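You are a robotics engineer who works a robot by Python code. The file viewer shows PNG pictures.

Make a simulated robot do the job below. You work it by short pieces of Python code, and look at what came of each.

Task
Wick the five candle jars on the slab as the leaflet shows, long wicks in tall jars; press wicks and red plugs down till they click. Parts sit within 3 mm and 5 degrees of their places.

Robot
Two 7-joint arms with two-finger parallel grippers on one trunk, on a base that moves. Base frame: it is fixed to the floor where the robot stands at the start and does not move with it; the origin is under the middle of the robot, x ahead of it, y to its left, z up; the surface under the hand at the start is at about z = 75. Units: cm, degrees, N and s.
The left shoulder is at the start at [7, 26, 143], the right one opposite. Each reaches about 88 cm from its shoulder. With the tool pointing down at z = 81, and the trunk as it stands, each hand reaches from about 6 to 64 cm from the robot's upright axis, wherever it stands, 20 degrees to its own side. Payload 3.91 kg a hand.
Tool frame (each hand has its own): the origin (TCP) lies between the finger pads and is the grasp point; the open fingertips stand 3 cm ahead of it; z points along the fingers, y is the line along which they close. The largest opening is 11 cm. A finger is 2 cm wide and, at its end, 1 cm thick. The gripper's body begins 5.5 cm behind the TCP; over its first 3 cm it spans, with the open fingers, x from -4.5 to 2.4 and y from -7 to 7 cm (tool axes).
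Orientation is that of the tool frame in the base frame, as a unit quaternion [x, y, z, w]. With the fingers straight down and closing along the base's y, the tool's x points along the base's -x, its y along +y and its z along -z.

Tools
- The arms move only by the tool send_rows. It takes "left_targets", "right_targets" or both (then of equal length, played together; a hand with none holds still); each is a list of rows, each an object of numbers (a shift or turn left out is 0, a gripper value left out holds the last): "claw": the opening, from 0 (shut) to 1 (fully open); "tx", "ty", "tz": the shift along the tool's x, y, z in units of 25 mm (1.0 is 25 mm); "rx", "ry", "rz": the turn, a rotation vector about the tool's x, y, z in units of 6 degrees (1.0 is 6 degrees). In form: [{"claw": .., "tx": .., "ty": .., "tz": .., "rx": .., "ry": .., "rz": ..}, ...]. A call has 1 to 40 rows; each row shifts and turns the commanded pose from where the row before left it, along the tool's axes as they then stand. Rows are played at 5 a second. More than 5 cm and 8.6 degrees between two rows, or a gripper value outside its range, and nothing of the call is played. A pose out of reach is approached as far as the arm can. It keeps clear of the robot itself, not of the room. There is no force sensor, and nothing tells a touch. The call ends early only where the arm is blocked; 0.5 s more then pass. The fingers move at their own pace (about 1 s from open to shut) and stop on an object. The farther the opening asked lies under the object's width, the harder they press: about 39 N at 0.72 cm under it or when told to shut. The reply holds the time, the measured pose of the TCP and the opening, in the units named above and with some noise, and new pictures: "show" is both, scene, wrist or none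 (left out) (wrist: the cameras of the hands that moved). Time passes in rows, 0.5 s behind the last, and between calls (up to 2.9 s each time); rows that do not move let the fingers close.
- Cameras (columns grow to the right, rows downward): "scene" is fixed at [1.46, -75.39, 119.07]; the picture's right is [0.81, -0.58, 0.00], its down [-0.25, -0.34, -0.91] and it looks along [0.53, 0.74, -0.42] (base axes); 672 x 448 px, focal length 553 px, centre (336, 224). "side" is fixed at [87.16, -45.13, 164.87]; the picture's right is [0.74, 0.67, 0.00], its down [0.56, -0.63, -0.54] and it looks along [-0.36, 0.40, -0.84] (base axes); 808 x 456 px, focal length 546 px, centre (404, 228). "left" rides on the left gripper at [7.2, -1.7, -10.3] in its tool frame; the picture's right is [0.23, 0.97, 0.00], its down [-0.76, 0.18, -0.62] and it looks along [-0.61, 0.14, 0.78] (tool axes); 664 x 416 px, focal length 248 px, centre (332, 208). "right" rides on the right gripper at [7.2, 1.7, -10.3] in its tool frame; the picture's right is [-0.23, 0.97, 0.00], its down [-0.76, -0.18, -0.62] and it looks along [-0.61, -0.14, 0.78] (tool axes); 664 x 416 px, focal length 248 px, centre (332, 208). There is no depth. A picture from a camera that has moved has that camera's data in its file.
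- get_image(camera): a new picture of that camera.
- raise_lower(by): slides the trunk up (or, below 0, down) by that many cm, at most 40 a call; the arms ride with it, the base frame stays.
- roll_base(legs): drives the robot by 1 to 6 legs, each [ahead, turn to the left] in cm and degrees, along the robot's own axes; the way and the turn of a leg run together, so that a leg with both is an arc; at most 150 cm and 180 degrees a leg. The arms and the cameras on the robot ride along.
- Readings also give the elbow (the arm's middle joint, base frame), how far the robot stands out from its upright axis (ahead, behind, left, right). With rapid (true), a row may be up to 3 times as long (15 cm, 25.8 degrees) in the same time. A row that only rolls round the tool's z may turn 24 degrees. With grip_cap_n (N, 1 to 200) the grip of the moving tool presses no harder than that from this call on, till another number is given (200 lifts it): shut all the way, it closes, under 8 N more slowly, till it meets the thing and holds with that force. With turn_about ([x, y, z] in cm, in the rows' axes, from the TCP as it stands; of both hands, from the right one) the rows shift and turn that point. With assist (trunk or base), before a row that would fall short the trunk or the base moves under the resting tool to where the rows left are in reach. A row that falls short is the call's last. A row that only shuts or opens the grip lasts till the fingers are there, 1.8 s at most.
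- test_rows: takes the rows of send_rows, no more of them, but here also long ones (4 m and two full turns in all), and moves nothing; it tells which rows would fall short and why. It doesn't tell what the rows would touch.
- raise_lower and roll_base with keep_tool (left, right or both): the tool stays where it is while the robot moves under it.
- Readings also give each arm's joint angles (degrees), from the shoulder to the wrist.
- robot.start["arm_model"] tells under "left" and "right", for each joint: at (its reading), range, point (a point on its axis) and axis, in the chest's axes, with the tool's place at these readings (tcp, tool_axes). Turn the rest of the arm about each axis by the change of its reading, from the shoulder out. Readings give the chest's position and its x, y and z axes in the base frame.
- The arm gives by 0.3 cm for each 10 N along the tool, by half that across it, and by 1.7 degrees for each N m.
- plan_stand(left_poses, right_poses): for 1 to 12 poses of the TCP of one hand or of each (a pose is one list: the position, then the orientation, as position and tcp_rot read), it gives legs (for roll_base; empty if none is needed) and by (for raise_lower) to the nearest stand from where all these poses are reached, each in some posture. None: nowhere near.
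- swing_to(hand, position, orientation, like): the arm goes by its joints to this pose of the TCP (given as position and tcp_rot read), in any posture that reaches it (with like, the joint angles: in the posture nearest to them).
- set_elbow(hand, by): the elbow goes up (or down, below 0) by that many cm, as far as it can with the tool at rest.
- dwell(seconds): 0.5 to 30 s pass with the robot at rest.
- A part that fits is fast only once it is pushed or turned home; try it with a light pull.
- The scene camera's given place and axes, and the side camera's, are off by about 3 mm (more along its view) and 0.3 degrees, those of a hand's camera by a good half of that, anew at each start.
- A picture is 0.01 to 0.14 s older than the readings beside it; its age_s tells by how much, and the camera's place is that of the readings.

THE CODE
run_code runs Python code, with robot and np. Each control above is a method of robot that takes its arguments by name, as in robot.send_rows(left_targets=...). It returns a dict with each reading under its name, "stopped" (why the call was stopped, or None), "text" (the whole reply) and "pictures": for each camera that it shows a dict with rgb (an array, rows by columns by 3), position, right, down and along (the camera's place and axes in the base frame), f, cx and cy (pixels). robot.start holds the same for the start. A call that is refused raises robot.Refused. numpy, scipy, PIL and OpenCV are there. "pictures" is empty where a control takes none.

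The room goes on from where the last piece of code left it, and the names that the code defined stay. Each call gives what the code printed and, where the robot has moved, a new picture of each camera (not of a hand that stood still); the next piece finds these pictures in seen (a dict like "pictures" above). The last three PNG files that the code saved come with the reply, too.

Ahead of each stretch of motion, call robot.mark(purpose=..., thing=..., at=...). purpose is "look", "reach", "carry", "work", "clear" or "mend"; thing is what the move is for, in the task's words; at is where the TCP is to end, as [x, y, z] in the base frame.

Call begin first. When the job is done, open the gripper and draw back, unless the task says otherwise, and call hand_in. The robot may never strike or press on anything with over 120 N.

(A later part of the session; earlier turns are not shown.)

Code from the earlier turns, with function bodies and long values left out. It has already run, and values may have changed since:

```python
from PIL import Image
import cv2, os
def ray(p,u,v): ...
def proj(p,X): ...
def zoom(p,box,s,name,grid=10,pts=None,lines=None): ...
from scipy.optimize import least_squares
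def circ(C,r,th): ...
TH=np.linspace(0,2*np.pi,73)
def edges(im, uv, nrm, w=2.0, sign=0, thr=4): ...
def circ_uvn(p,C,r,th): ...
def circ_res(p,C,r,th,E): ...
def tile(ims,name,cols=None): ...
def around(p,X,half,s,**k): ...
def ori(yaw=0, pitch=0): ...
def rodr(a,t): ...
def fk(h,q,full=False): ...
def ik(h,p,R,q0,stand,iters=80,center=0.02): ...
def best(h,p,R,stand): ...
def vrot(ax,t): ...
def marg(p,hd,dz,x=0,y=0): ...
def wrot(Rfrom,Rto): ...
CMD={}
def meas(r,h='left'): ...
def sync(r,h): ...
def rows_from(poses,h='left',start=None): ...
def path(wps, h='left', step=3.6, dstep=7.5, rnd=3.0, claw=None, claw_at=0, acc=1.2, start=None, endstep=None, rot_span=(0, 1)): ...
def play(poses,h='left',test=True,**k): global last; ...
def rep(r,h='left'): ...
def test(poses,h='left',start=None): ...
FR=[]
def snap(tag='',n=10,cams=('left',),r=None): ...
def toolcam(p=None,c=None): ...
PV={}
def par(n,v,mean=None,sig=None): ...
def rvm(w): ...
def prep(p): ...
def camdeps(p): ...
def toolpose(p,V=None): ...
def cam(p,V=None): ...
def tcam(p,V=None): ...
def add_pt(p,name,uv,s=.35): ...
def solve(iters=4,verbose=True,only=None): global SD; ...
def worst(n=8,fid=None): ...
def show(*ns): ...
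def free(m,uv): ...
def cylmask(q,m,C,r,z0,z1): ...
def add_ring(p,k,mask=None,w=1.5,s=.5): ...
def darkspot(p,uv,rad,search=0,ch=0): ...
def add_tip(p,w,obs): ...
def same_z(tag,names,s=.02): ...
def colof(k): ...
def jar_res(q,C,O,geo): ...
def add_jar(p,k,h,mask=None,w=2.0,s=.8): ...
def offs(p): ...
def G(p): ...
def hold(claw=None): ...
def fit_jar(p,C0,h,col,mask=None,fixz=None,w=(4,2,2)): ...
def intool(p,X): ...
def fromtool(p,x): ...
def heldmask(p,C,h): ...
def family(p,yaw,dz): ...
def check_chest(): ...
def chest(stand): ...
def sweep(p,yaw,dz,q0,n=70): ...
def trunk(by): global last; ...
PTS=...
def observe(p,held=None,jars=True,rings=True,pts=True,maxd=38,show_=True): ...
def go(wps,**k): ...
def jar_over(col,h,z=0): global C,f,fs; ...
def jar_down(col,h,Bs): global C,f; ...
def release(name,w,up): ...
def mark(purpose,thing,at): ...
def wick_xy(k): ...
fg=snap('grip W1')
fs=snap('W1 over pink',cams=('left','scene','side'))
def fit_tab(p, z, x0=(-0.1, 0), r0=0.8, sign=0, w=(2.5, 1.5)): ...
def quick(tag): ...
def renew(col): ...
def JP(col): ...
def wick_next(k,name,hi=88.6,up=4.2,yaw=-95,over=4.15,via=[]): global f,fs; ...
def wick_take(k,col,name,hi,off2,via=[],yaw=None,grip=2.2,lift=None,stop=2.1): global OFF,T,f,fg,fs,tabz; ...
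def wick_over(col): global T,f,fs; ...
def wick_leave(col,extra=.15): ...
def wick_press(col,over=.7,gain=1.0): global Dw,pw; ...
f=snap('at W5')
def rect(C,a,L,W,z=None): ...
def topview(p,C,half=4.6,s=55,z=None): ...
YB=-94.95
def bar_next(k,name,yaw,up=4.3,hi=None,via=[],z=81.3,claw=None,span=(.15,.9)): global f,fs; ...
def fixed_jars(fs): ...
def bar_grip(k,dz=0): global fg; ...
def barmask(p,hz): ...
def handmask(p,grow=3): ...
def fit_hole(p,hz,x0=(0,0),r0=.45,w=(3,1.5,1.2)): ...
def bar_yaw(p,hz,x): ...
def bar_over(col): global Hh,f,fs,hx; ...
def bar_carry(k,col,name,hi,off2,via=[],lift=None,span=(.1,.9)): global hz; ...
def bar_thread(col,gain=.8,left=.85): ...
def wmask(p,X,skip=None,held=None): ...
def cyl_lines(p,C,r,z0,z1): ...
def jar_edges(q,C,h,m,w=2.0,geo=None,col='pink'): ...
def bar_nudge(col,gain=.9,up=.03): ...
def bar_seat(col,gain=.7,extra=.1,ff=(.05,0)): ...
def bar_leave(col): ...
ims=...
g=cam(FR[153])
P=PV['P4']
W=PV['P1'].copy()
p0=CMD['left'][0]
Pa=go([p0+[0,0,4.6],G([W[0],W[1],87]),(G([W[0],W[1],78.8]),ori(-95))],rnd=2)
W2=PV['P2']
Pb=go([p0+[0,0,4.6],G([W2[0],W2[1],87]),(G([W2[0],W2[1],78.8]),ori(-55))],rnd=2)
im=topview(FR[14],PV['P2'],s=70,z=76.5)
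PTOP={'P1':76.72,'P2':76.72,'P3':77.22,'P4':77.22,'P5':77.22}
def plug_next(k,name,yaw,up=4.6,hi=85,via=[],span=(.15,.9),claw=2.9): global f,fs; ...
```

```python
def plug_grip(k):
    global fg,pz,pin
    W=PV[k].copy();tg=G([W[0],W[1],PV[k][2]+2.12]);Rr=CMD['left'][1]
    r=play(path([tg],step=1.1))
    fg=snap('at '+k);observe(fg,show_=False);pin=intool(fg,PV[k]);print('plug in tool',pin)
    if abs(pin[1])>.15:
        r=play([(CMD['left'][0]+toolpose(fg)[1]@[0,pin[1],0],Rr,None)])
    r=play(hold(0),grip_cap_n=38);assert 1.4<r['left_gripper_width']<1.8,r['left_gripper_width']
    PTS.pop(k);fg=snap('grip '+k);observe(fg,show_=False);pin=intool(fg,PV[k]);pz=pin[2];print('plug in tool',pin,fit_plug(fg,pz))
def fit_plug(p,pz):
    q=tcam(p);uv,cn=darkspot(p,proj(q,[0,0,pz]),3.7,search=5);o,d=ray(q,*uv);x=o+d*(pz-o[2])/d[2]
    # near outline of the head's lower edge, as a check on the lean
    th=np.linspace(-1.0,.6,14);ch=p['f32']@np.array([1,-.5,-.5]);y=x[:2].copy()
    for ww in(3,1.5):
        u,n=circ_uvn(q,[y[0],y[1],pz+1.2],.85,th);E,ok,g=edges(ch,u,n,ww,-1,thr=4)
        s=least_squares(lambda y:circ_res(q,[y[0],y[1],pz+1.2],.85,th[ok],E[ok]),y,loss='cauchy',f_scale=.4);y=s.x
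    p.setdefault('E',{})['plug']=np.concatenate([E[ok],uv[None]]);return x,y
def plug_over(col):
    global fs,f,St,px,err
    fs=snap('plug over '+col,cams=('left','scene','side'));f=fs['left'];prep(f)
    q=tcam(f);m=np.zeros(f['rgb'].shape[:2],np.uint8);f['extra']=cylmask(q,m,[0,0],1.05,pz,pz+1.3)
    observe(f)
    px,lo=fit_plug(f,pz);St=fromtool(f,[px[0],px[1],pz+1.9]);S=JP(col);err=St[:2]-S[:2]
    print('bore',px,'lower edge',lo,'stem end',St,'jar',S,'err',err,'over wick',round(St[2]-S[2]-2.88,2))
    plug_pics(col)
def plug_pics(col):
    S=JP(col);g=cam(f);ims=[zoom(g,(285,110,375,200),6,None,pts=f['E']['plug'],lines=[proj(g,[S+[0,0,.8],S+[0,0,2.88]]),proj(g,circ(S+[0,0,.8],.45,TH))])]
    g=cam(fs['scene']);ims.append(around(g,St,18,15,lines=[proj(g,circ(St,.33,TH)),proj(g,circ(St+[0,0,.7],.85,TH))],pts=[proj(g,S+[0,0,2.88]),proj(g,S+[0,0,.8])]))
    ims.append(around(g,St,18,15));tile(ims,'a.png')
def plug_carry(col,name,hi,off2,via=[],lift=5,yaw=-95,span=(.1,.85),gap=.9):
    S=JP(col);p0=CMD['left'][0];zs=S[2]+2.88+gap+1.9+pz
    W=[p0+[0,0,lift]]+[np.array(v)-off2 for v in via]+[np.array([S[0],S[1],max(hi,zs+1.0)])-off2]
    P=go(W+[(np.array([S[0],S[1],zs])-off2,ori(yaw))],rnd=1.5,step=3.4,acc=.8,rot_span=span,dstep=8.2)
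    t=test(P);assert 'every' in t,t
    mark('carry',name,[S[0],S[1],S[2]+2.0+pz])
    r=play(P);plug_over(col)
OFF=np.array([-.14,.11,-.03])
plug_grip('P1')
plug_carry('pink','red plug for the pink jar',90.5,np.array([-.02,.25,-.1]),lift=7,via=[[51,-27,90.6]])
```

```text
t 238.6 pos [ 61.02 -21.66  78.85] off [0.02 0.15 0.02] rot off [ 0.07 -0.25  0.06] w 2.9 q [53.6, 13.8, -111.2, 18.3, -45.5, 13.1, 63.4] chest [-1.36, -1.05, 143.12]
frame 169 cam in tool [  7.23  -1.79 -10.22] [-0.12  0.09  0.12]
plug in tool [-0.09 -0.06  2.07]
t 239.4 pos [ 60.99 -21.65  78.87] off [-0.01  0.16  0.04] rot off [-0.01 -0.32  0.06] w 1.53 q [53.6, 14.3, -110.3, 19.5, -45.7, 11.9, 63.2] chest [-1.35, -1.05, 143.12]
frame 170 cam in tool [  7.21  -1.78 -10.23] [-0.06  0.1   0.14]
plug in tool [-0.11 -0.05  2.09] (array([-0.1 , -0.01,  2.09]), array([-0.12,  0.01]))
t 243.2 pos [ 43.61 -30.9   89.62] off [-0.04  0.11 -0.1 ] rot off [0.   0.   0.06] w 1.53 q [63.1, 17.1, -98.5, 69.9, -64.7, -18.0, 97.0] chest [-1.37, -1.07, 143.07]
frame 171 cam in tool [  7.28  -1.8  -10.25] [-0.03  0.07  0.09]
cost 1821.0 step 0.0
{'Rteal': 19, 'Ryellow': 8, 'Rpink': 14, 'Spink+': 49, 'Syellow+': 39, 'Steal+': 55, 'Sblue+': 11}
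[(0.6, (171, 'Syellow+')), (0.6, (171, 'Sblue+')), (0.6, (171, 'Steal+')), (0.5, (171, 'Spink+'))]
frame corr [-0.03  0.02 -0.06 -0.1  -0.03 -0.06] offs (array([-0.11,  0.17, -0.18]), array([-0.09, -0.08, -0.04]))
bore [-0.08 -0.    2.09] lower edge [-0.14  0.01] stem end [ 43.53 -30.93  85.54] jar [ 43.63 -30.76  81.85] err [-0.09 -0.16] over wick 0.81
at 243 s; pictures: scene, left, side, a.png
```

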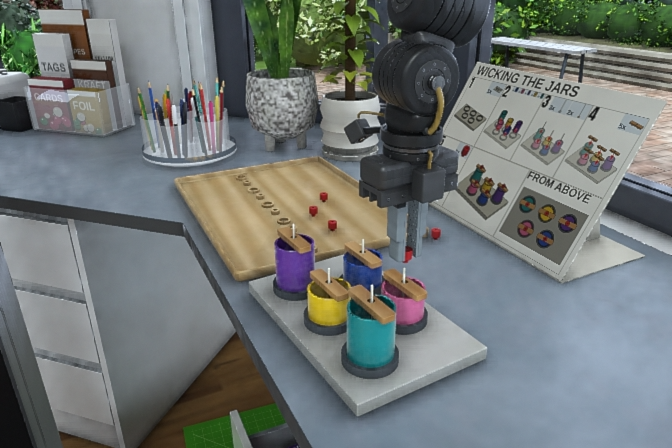

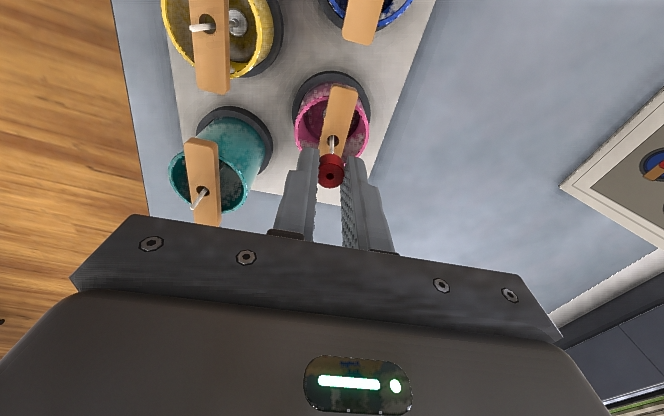

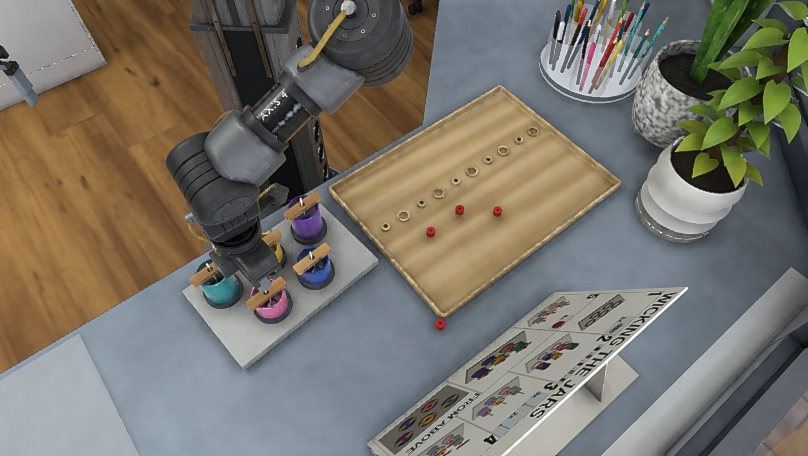

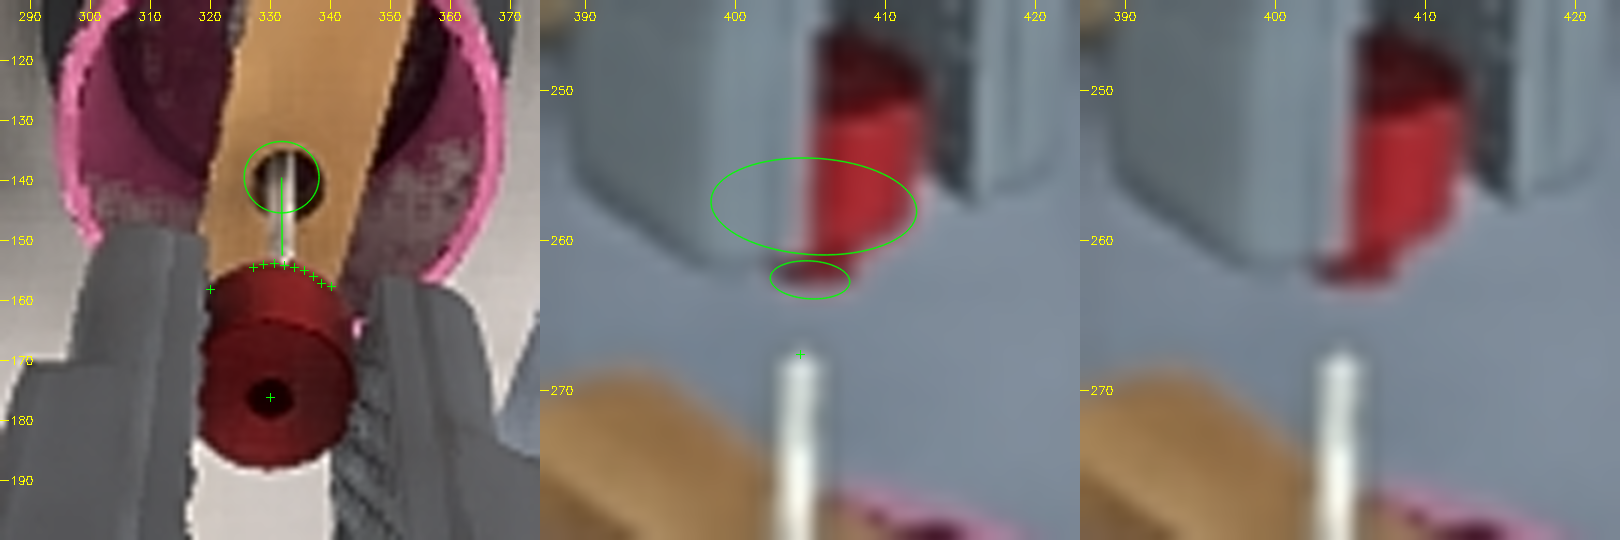

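```python
def plug_step(col,left,gain=.75,n=2):
    S=JP(col);p0=CMD['left'][0]+[*(-err*gain),0];Rr=CMD['left'][1];D=St[2]-(S[2]+2.88+left)
    r=play([(p0-[0,0,D*(i+1)/n],Rr,None) for i in range(n)])
    plug_over(col)
plug_step('pink',.25)
```

```text
t 243.9 pos [ 43.82 -30.65  88.99] off [ 0.1   0.24 -0.16] rot off [0.   0.   0.06] w 1.53 q [62.7, 17.4, -98.6, 69.5, -64.1, -18.0, 96.4] chest [-1.36, -1.07, 143.07]
frame 174 cam in tool [  7.38  -1.78 -10.39] [-0.03  0.05 -0.04]
cost 1861.8 step 0.0
{'Rteal': 20, 'Ryellow': 9, 'Rpink': 13, 'Rblue': 3, 'Spink+': 47, 'Syellow+': 42, 'Steal+': 53, 'Sblue+': 12}
[(0.5, (174, 'Steal+')), (0.5, (174, 'Spink+')), (0.5, (174, 'Sblue+')), (0.5, (174, 'Syellow+'))]
frame corr [-0.04 -0.    0.05 -0.07  0.01 -0.02] offs (array([ 0.03,  0.32, -0.07]), array([-0.06,  0.01,  0.04]))
bore [-0.08 -0.    2.09] lower edge [-0.12  0.01] stem end [ 43.74 -30.66  85.09] jar [ 43.63 -30.76  81.85] err [0.12 0.11] over wick 0.36
at 244 s; pictures: scene, left, side, a.png
```

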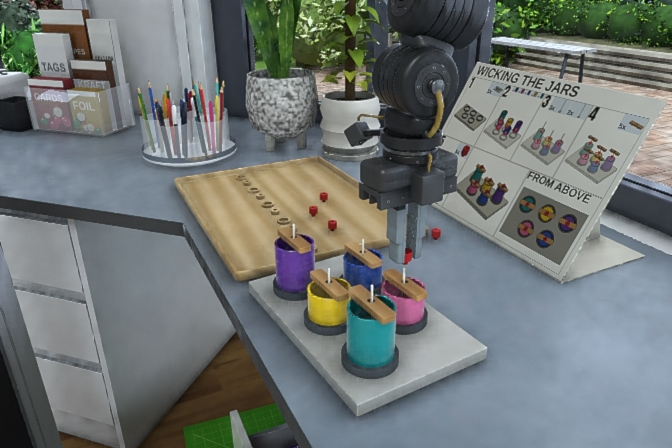

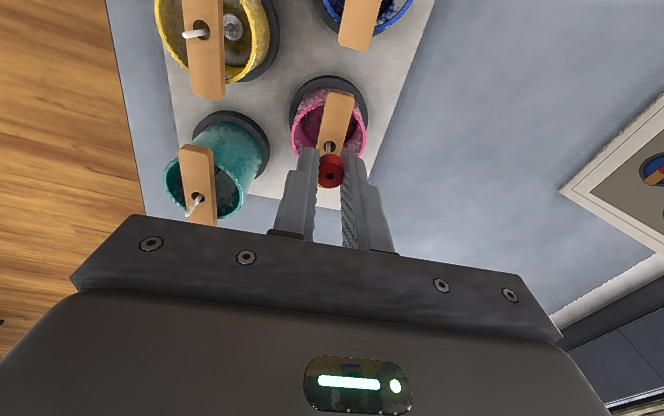

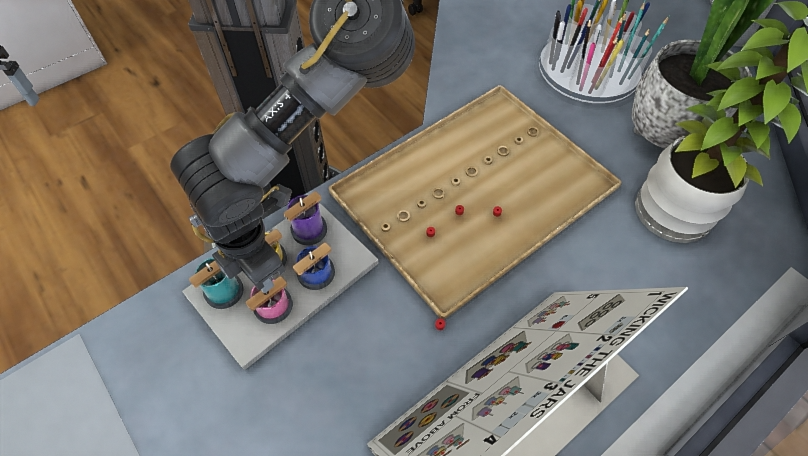

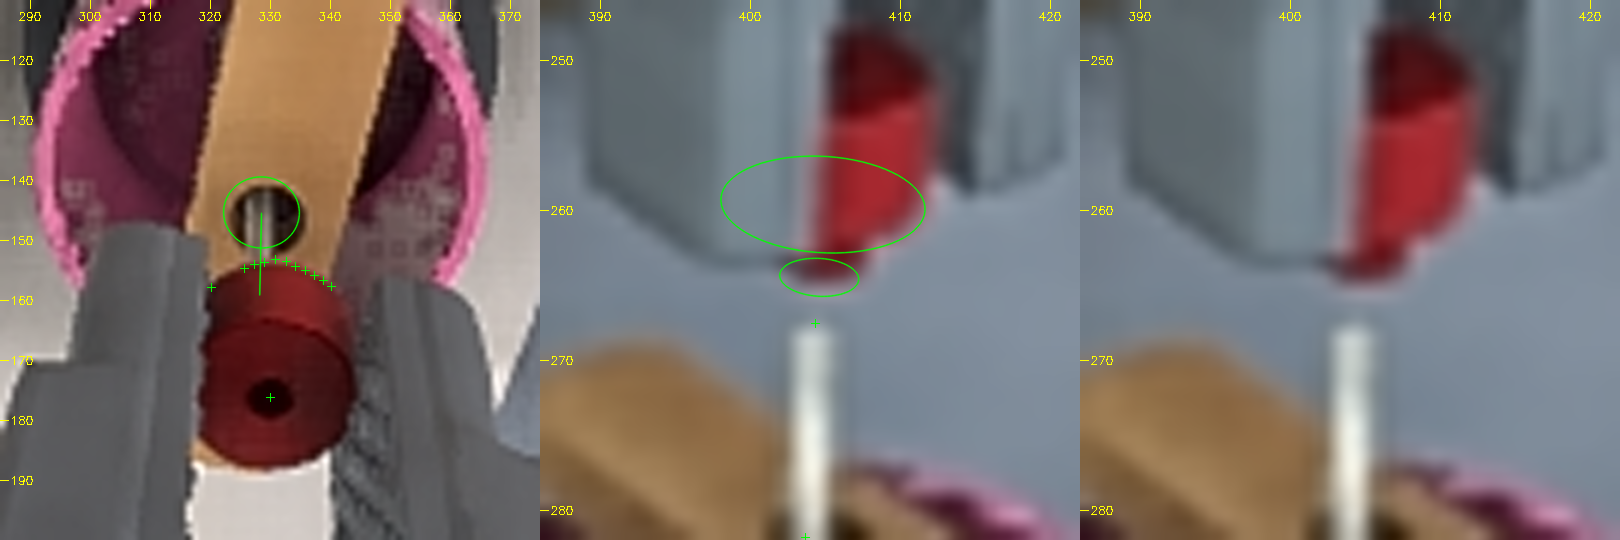

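```python
plug_step('pink',.14,gain=.65,n=1)
```

```text
t 244.4 pos [ 43.61 -30.78  88.79] off [-0.03  0.18 -0.14] rot off [0.   0.   0.06] w 1.53 q [62.4, 16.9, -98.7, 68.6, -63.8, -17.9, 96.1] chest [-1.37, -1.08, 143.07]
frame 177 cam in tool [  7.22  -1.64 -10.37] [-0.05 -0.04 -0.05]
cost 1898.8 step 0.001
{'Rteal': 19, 'Ryellow': 9, 'Rpink': 14, 'Spink+': 45, 'Syellow+': 40, 'Steal+': 55, 'Sblue+': 12}
[(0.5, (177, 'Syellow+')), (0.5, (177, 'Spink+')), (0.5, (177, 'Steal+')), (0.5, (177, 'Sblue+'))]
frame corr [-0.02  0.05 -0.04 -0.   -0.02 -0.01] offs (array([-0.02,  0.23, -0.14]), array([-0.02,  0.01,  0.03]))
bore [-0.08 -0.    2.09] lower edge [-0.13  0.  ] stem end [ 43.61 -30.82  84.8 ] jar [ 43.63 -30.76  81.85] err [-0.02 -0.05] over wick 0.07
at 244 s; pictures: scene, side, a.png
```

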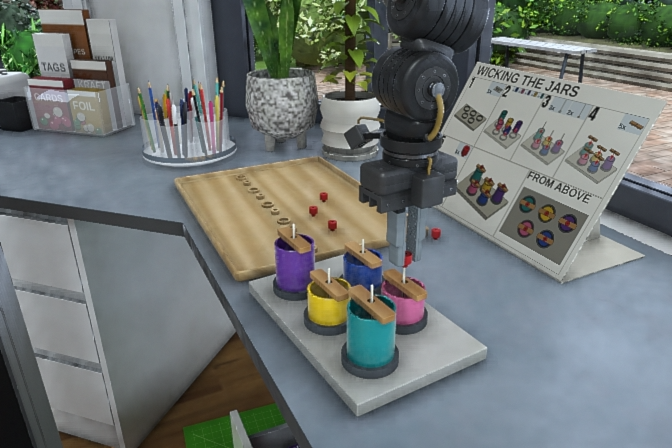

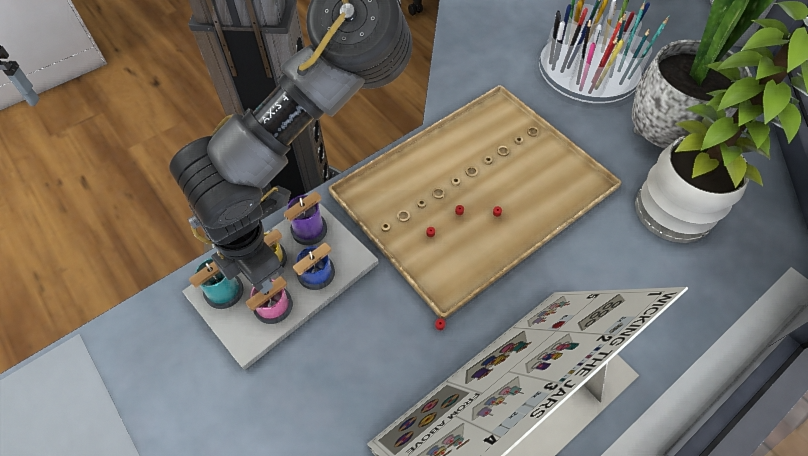

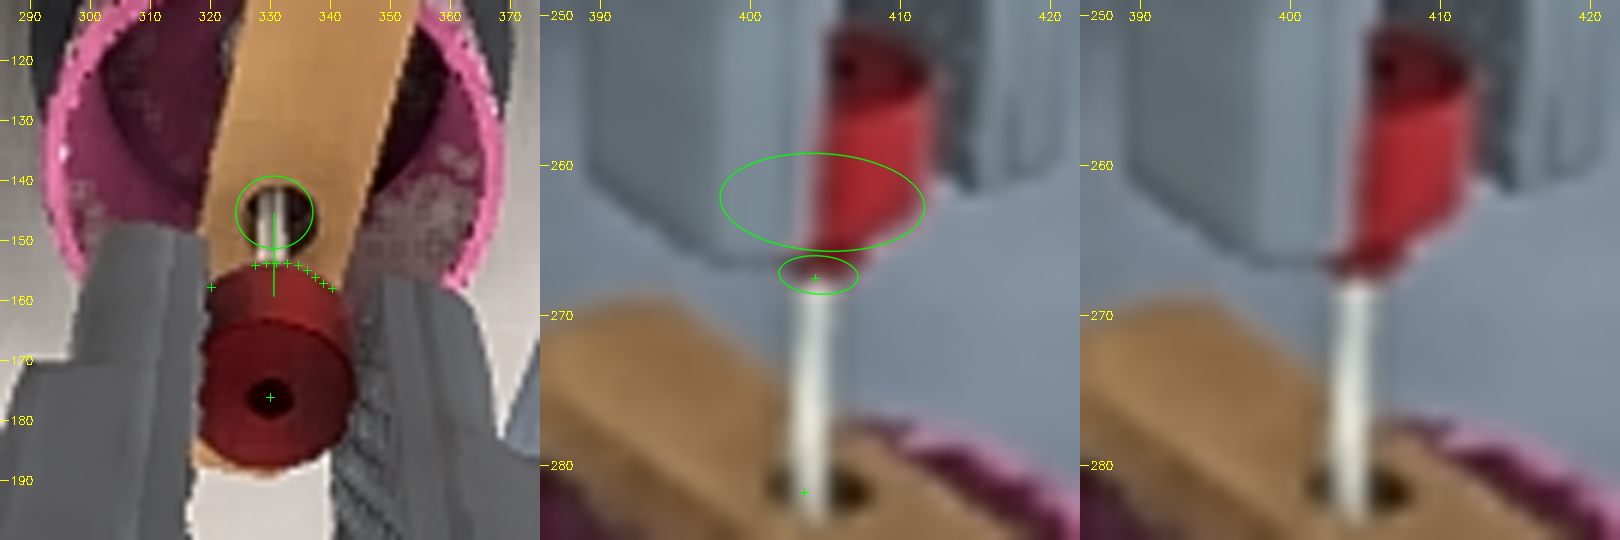

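```python
err=np.array([0,-.05]);plug_step('pink',-.6,gain=.6,n=3)
```

```text
t 245.3 pos [ 43.65 -30.65  88.22] off [ 0.01  0.28 -0.05] rot off [ 0.    0.   -0.11] w 1.53 q [61.9, 16.8, -99.0, 67.9, -63.0, -17.9, 95.3] chest [-1.38, -1.09, 143.07]
frame 180 cam in tool [  7.27  -1.67 -10.19] [-0.13  0.15 -0.15]
cost 1935.7 step 0.0
{'Rteal': 19, 'Ryellow': 9, 'Rpink': 13, 'Rblue': 1, 'Spink+': 43, 'Syellow+': 42, 'Steal+': 51, 'Sblue+': 12}
[(0.5, (180, 'Steal+')), (0.5, (180, 'Spink+')), (0.4, (180, 'Syellow+')), (0.4, (180, 'Sblue+'))]
frame corr [-0.05  0.03  0.02 -0.02  0.01 -0.01] offs (array([-0.02,  0.33, -0.08]), array([-0.07, -0.01, -0.03]))
bore [-0.08 -0.    2.09] lower edge [-0.12  0.  ] stem end [ 43.61 -30.69  84.2 ] jar [ 43.63 -30.76  81.85] err [-0.01  0.08] over wick -0.53
at 245 s; pictures: scene, left, side, a.png
```

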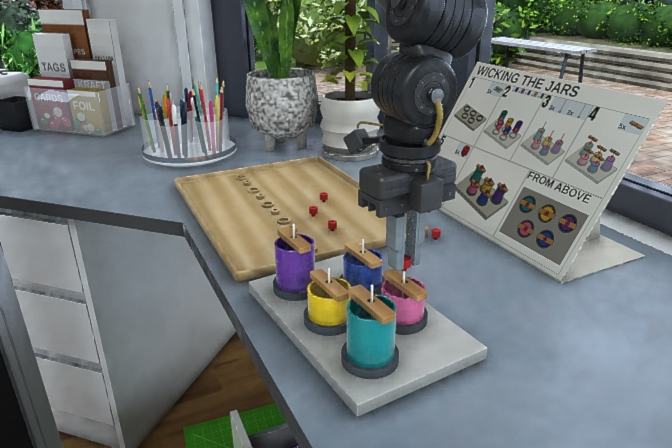

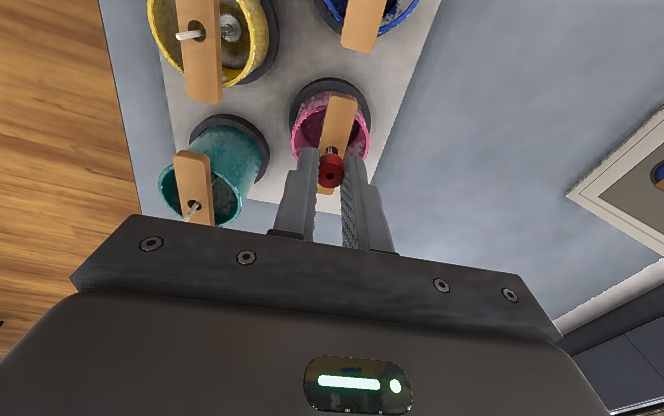

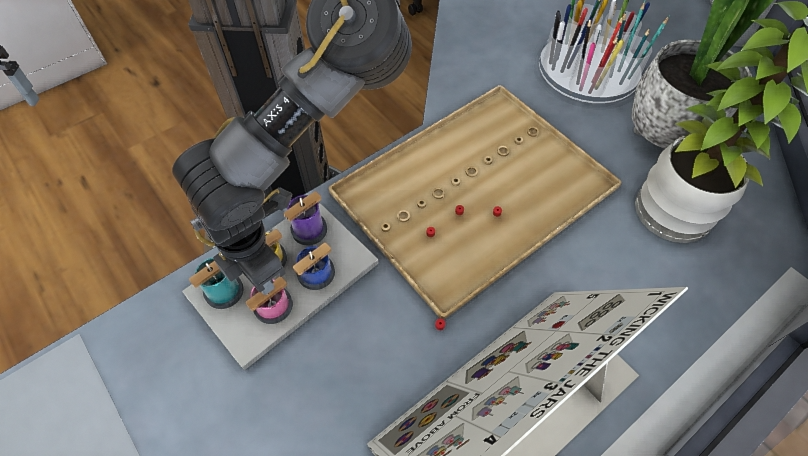

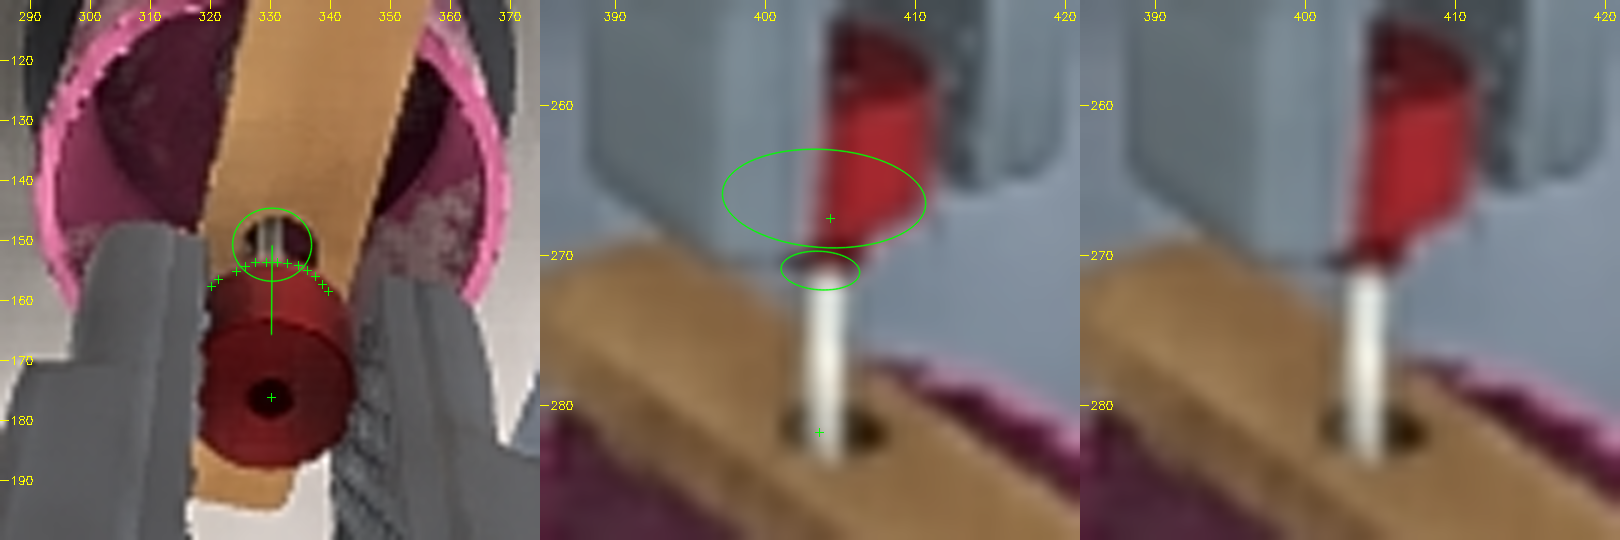

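```python
mark('work','press the red plug into the bar on the pink jar',[43.6,-30.8,85.95])
err=err-np.array([.03,-.05]);plug_step('pink',-2.08-.3,gain=.6,n=5)
```

```text
t 246.5 pos [ 43.66 -30.72  86.54] off [-0.01  0.29  0.12] rot off [ 0.    0.   -0.11] w 1.53 q [60.4, 15.4, -99.6, 63.9, -60.9, -17.3, 92.8] chest [-1.4, -1.07, 143.08]
frame 183 cam in tool [  7.26  -1.71 -10.27] [-0.04  0.14 -0.08]
cost 1969.1 step 0.001
{'Rteal': 18, 'Ryellow': 9, 'Rpink': 14, 'Spink+': 40, 'Syellow+': 41, 'Steal+': 29, 'Sblue+': 11}
[(0.6, (183, 'Syellow+')), (0.5, (183, 'Spink+')), (0.5, (183, 'Steal+')), (0.4, (183, 'Sblue+'))]
frame corr [-0.02  0.02 -0.01 -0.03  0.02  0.03] offs (array([-0.03,  0.32,  0.09]), array([-0.03, -0.01, -0.03]))
bore [-0.05  0.06  2.09] lower edge [-0.12  0.01] stem end [ 43.69 -30.74  82.52] jar [ 43.63 -30.76  81.85] err [0.06 0.02] over wick -2.22
at 247 s; pictures: scene, left, side, a.png
```

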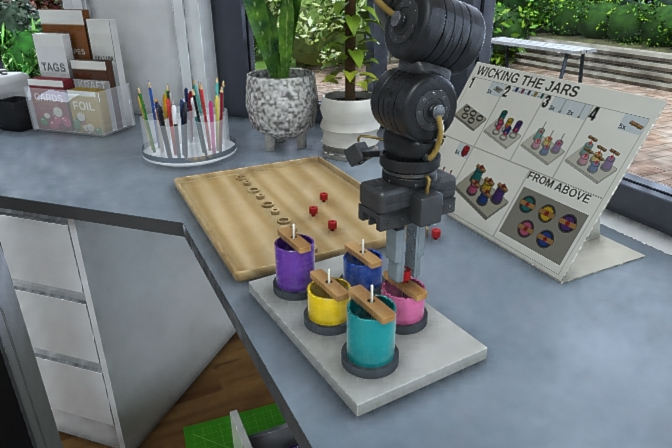

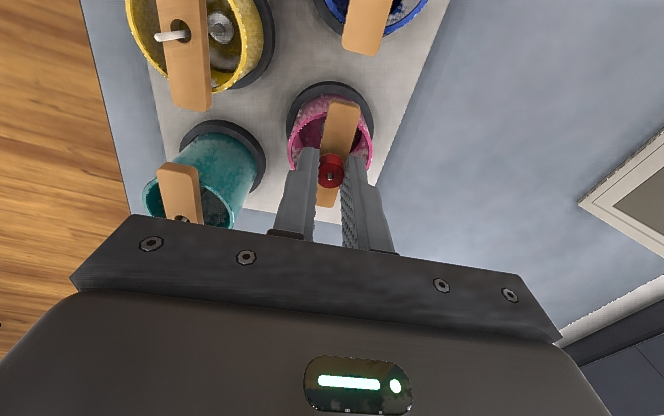

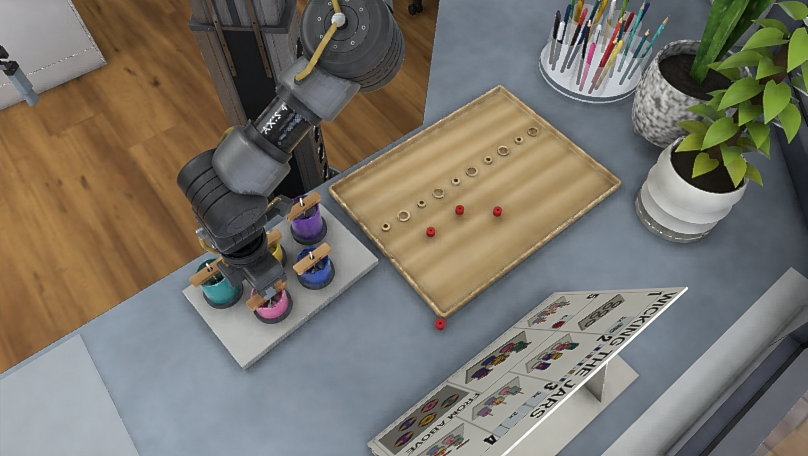

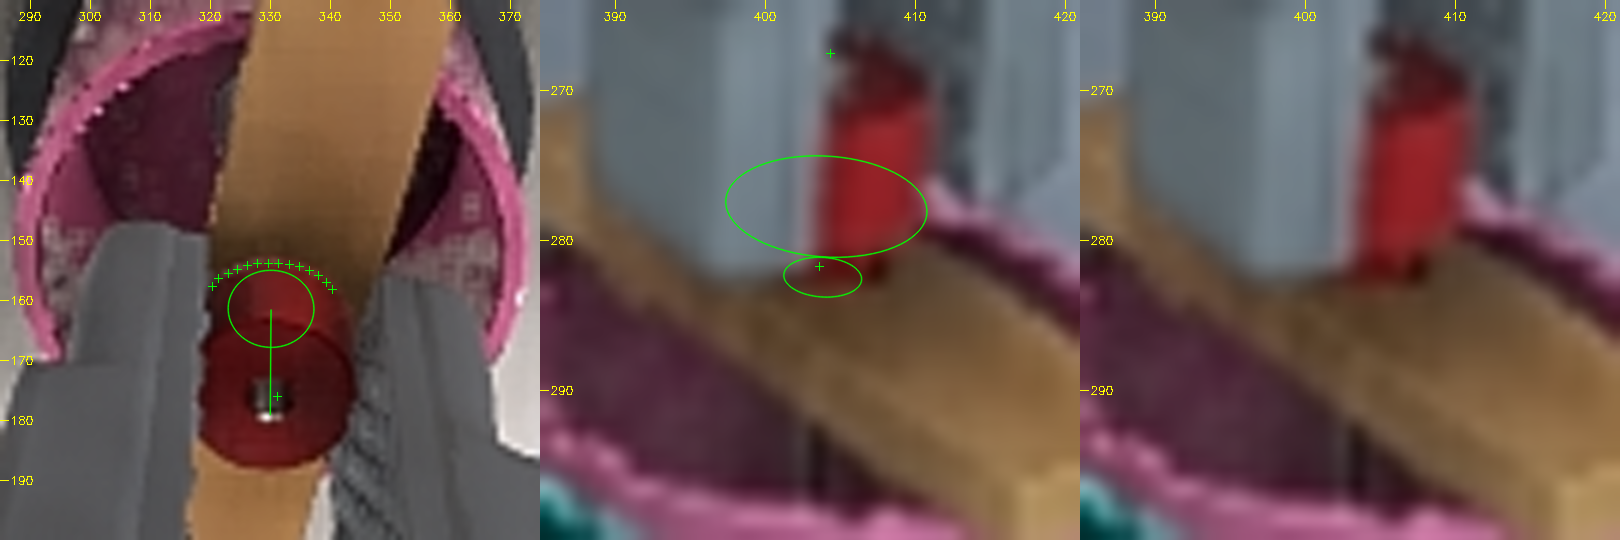

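```python
def fit_bar(p,C0,yaw0=YB,mask=None,L=7.2,W=1.8,T=.8,fixz=True,ws=(3,1.8,1.2)):
    q=cam(p);m=handmask(p,1) if mask is None else mask;x=np.array([C0[0],C0[1],yaw0,C0[2]],float)
    def segs(x):
        u=np.array([np.cos(np.radians(x[2])),np.sin(np.radians(x[2])),0]);v=np.array([-u[1],u[0],0]);C=np.array([x[0],x[1],x[3]]);out=[]
        for n,hl,t,ht,k in((v,W/2,u,L/2-.5,24),(-v,W/2,u,L/2-.5,24),(u,L/2,v,W/2-.4,7),(-u,L/2,v,W/2-.4,7)):
            vis=(q['position']-(np.array([C0[0],C0[1],0])+n*hl))@n>0
            X=C+n*hl+np.linspace(-ht,ht,k)[:,None]*t-[0,0,T if vis else 0]
            uv=proj(q,X);d=proj(q,X+t*.01)-uv;nn=np.stack([d[:,1],-d[:,0]],1);nn/=np.linalg.norm(nn,axis=1)[:,None];nn*=np.sign(((proj(q,X+n*.01)-uv)*nn).sum(1))[:,None]
            out.append((uv,nn))
        return np.concatenate([o[0] for o in out]),np.concatenate([o[1] for o in out])
    for ww in ws:
        uv,nn=segs(x);E,ok,g=edges(p['f32'],uv,nn,ww,thr=7);ok&=free(m,E)
        def rs(x):
            uv,nn=segs(x);return np.concatenate([((E-uv)*nn).sum(1)[ok],[(x[3]-C0[2])*(100 if fixz else .3)]])
        s=least_squares(rs,x,loss='cauchy',f_scale=.4);x=s.x
    p.setdefault('E',{})['bar']=E[ok];return x,int(ok.sum()),round(float(np.median(np.abs(s.fun))),2)
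S=JP('pink')
for i in (171,177,180,183):
    x,n,e=fit_bar(FR[i],S+[0,0,.8]);print(i,x,n,e,'bar-jar',x[:2]-S[:2],'plug-bar',fromtool(FR[i],[-.09,0,pz+1.9])[:2]-x[:2])
g=cam(f);zoom(g,(285,90,380,215),8,'a.png',pts=f['E']['bar'],lines=[proj(g,rect([x[0],x[1],x[3]],x[2],7.2,1.8))])
```

```text
171 [ 43.73 -30.83 -94.93  82.65] 37 0.13 bar-jar [ 0.11 -0.07] plug-bar [-0.19 -0.12]
177 [ 43.73 -30.84 -94.97  82.65] 33 0.18 bar-jar [ 0.11 -0.07] plug-bar [-0.12  0.01]
180 [ 43.72 -30.82 -95.27  82.65] 35 0.19 bar-jar [ 0.09 -0.06] plug-bar [-0.1   0.12]
183 [ 43.74 -30.81 -95.01  82.65] 33 0.22 bar-jar [ 0.12 -0.04] plug-bar [-0.11  0.03]
at 247 s; pictures: a.png
```

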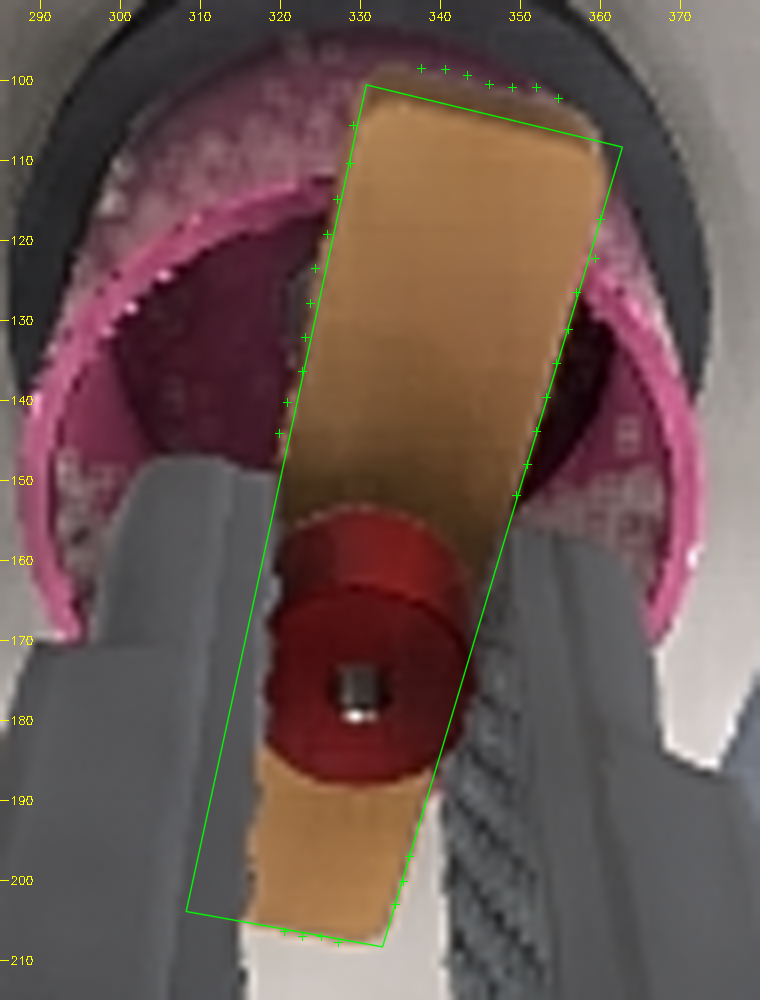

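```python
plug_over('pink')
print(offs(f))
Image.fromarray(f['rgb']).save('full.png')
```

```text
(p, X, half, s, **k)
frame 186 cam in tool [  7.26  -1.71 -10.27] [-0.04  0.14 -0.08]
cost 2001.3 step 0.001
{'Rteal': 18, 'Ryellow': 9, 'Rpink': 13, 'Spink+': 40, 'Syellow+': 40, 'Steal+': 30, 'Sblue+': 11}
[(0.6, (186, 'Syellow+')), (0.5, (186, 'Spink+')), (0.5, (186, 'Steal+')), (0.4, (186, 'Sblue+'))]
frame corr [-0.02  0.02 -0.01 -0.02  0.02  0.03] offs (array([-0.03,  0.32,  0.09]), array([-0.02, -0.01, -0.03]))
bore [-0.05  0.05  2.09] lower edge [-0.12  0.01] stem end [ 43.69 -30.74  82.52] jar [ 43.62 -30.76  81.86] err [0.06 0.02] over wick -2.22
(array([-0.03,  0.32,  0.09]), array([-0.02, -0.01, -0.03]))
at 247 s; pictures: a.png, full.png
```

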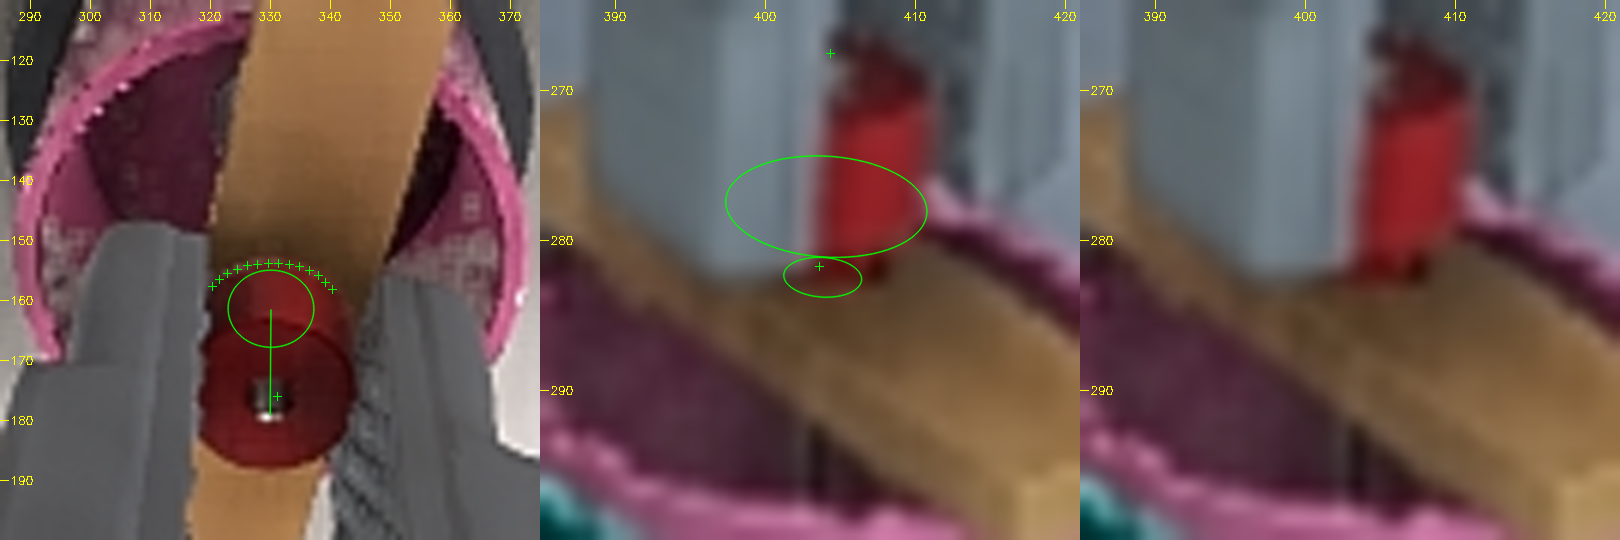

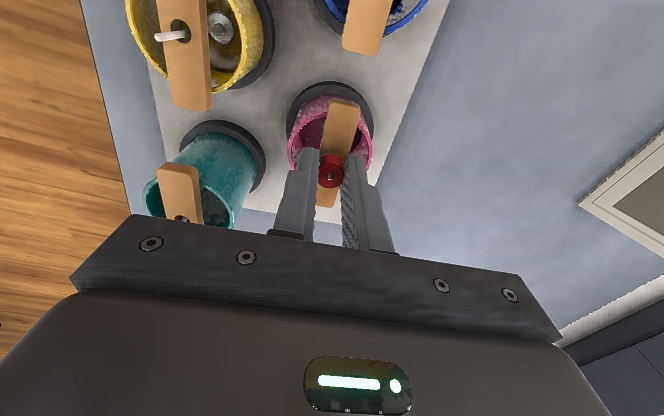

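```python
S=JP('pink')
print(fit_bar(f,S+[0,0,.8],fixz=True))
p0,Rr=CMD['left']
mark('work','red plug on the pink jar',[43.72,-30.78,85.95])
r=play([(p0+[.08,-.03,0.0],Rr,None),(p0+[.10,-.05,-.2],Rr,None)])
plug_over('pink');print(fit_bar(f,S+[0,0,.8],fixz=True))
```

```text
(array([ 43.74, -30.81, -95.01,  82.66]), 33, 0.23)
t 247.2 pos [ 43.66 -30.74  86.53] off [-0.11  0.32  0.31] rot off [0.   0.   0.06] w 1.53 q [60.4, 15.3, -99.6, 63.5, -60.9, -17.1, 92.6] chest [-1.55, -1.07, 143.09]
frame 189 cam in tool [  7.26  -1.69 -10.27] [-0.02  0.05  0.03]
cost 2033.5 step 0.001
{'Rteal': 18, 'Ryellow': 8, 'Rpink': 14, 'Spink+': 40, 'Syellow+': 39, 'Steal+': 31, 'Sblue+': 11}
[(0.6, (189, 'Syellow+')), (0.5, (189, 'Steal+')), (0.5, (189, 'Spink+')), (0.4, (189, 'Sblue+'))]
frame corr [-0.03  0.02 -0.02 -0.02  0.02 -0.02] offs (array([-0.13,  0.35,  0.27]), array([-0.01, -0.01,  0.02]))
bore [-0.04  0.06  2.09] lower edge [-0.12  0.01] stem end [ 43.69 -30.74  82.5 ] jar [ 43.62 -30.76  81.86] err [0.07 0.02] over wick -2.24
(array([ 43.74, -30.82, -94.99,  82.66]), 33, 0.14)
at 247 s; pictures: scene, side, a.png
```

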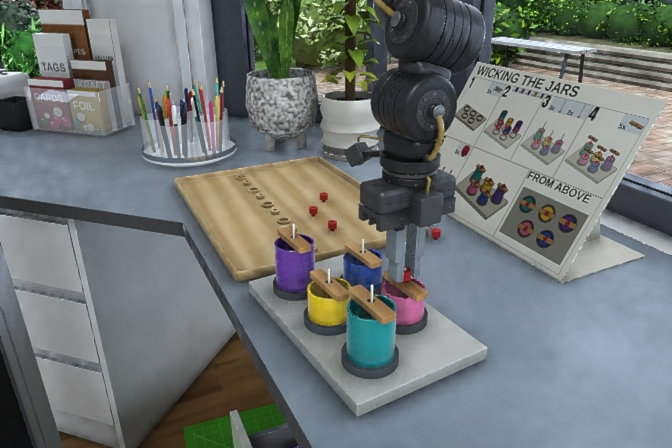

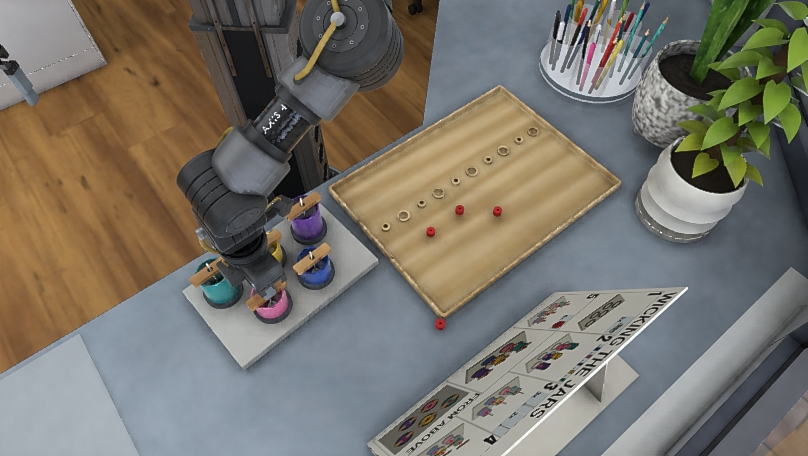

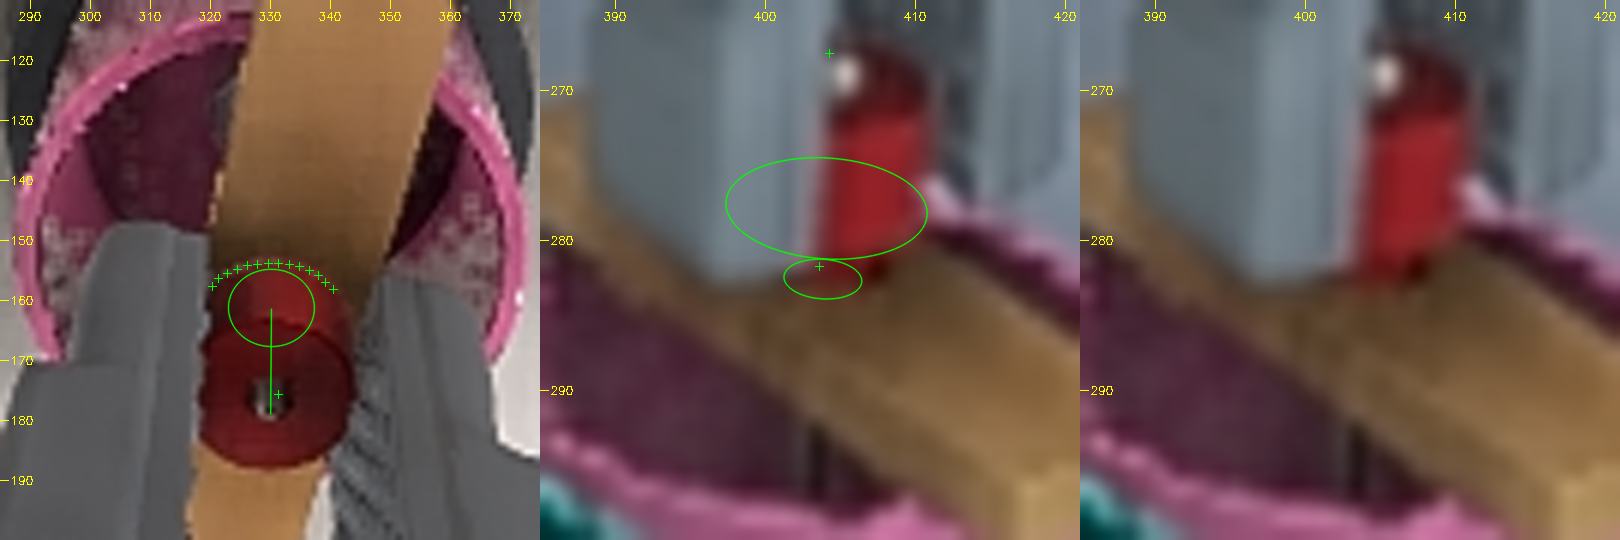

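```python
p0,Rr=CMD['left']
r=play([(p0+[.0,0,0.3],Rr,None),(p0+[.04,0.0,.55],Rr,None)])
plug_over('pink');fb=fit_bar(f,S+[0,0,.8],fixz=True);print(fb)
px,lo=fit_plug(f,pz);print('plug by edge',fromtool(f,[lo[0],lo[1],pz+1.9]))
```

```text
t 248.0 pos [ 43.64 -30.73  86.69] off [-0.17  0.33 -0.08] rot off [ 0.    0.   -0.11] w 1.53 q [60.6, 15.6, -99.4, 64.4, -61.2, -17.5, 93.0] chest [-1.35, -1.08, 143.0]
frame 192 cam in tool [  7.26  -1.57 -10.37] [-0.13  0.1   0.03]
cost 2065.6 step 0.001
{'Rteal': 18, 'Ryellow': 8, 'Rpink': 14, 'Spink+': 39, 'Syellow+': 39, 'Steal+': 34, 'Sblue+': 10}
[(0.6, (192, 'Syellow+')), (0.5, (192, 'Spink+')), (0.5, (192, 'Sblue+')), (0.5, (192, 'Steal+'))]
frame corr [-0.06  0.   -0.01 -0.02  0.01  0.05] offs (array([-0.15,  0.34, -0.05]), array([-0.06, -0.05, -0.06]))
bore [-0.09  0.04  2.09] lower edge [-0.11  0.01] stem end [ 43.69 -30.81  82.72] jar [ 43.63 -30.76  81.86] err [ 0.06 -0.05] over wick -2.01
(array([ 43.69, -30.78, -94.83,  82.66]), 35, 0.22)
plug by edge [ 43.66 -30.84  82.72]
at 248 s; pictures: scene, side, a.png
```

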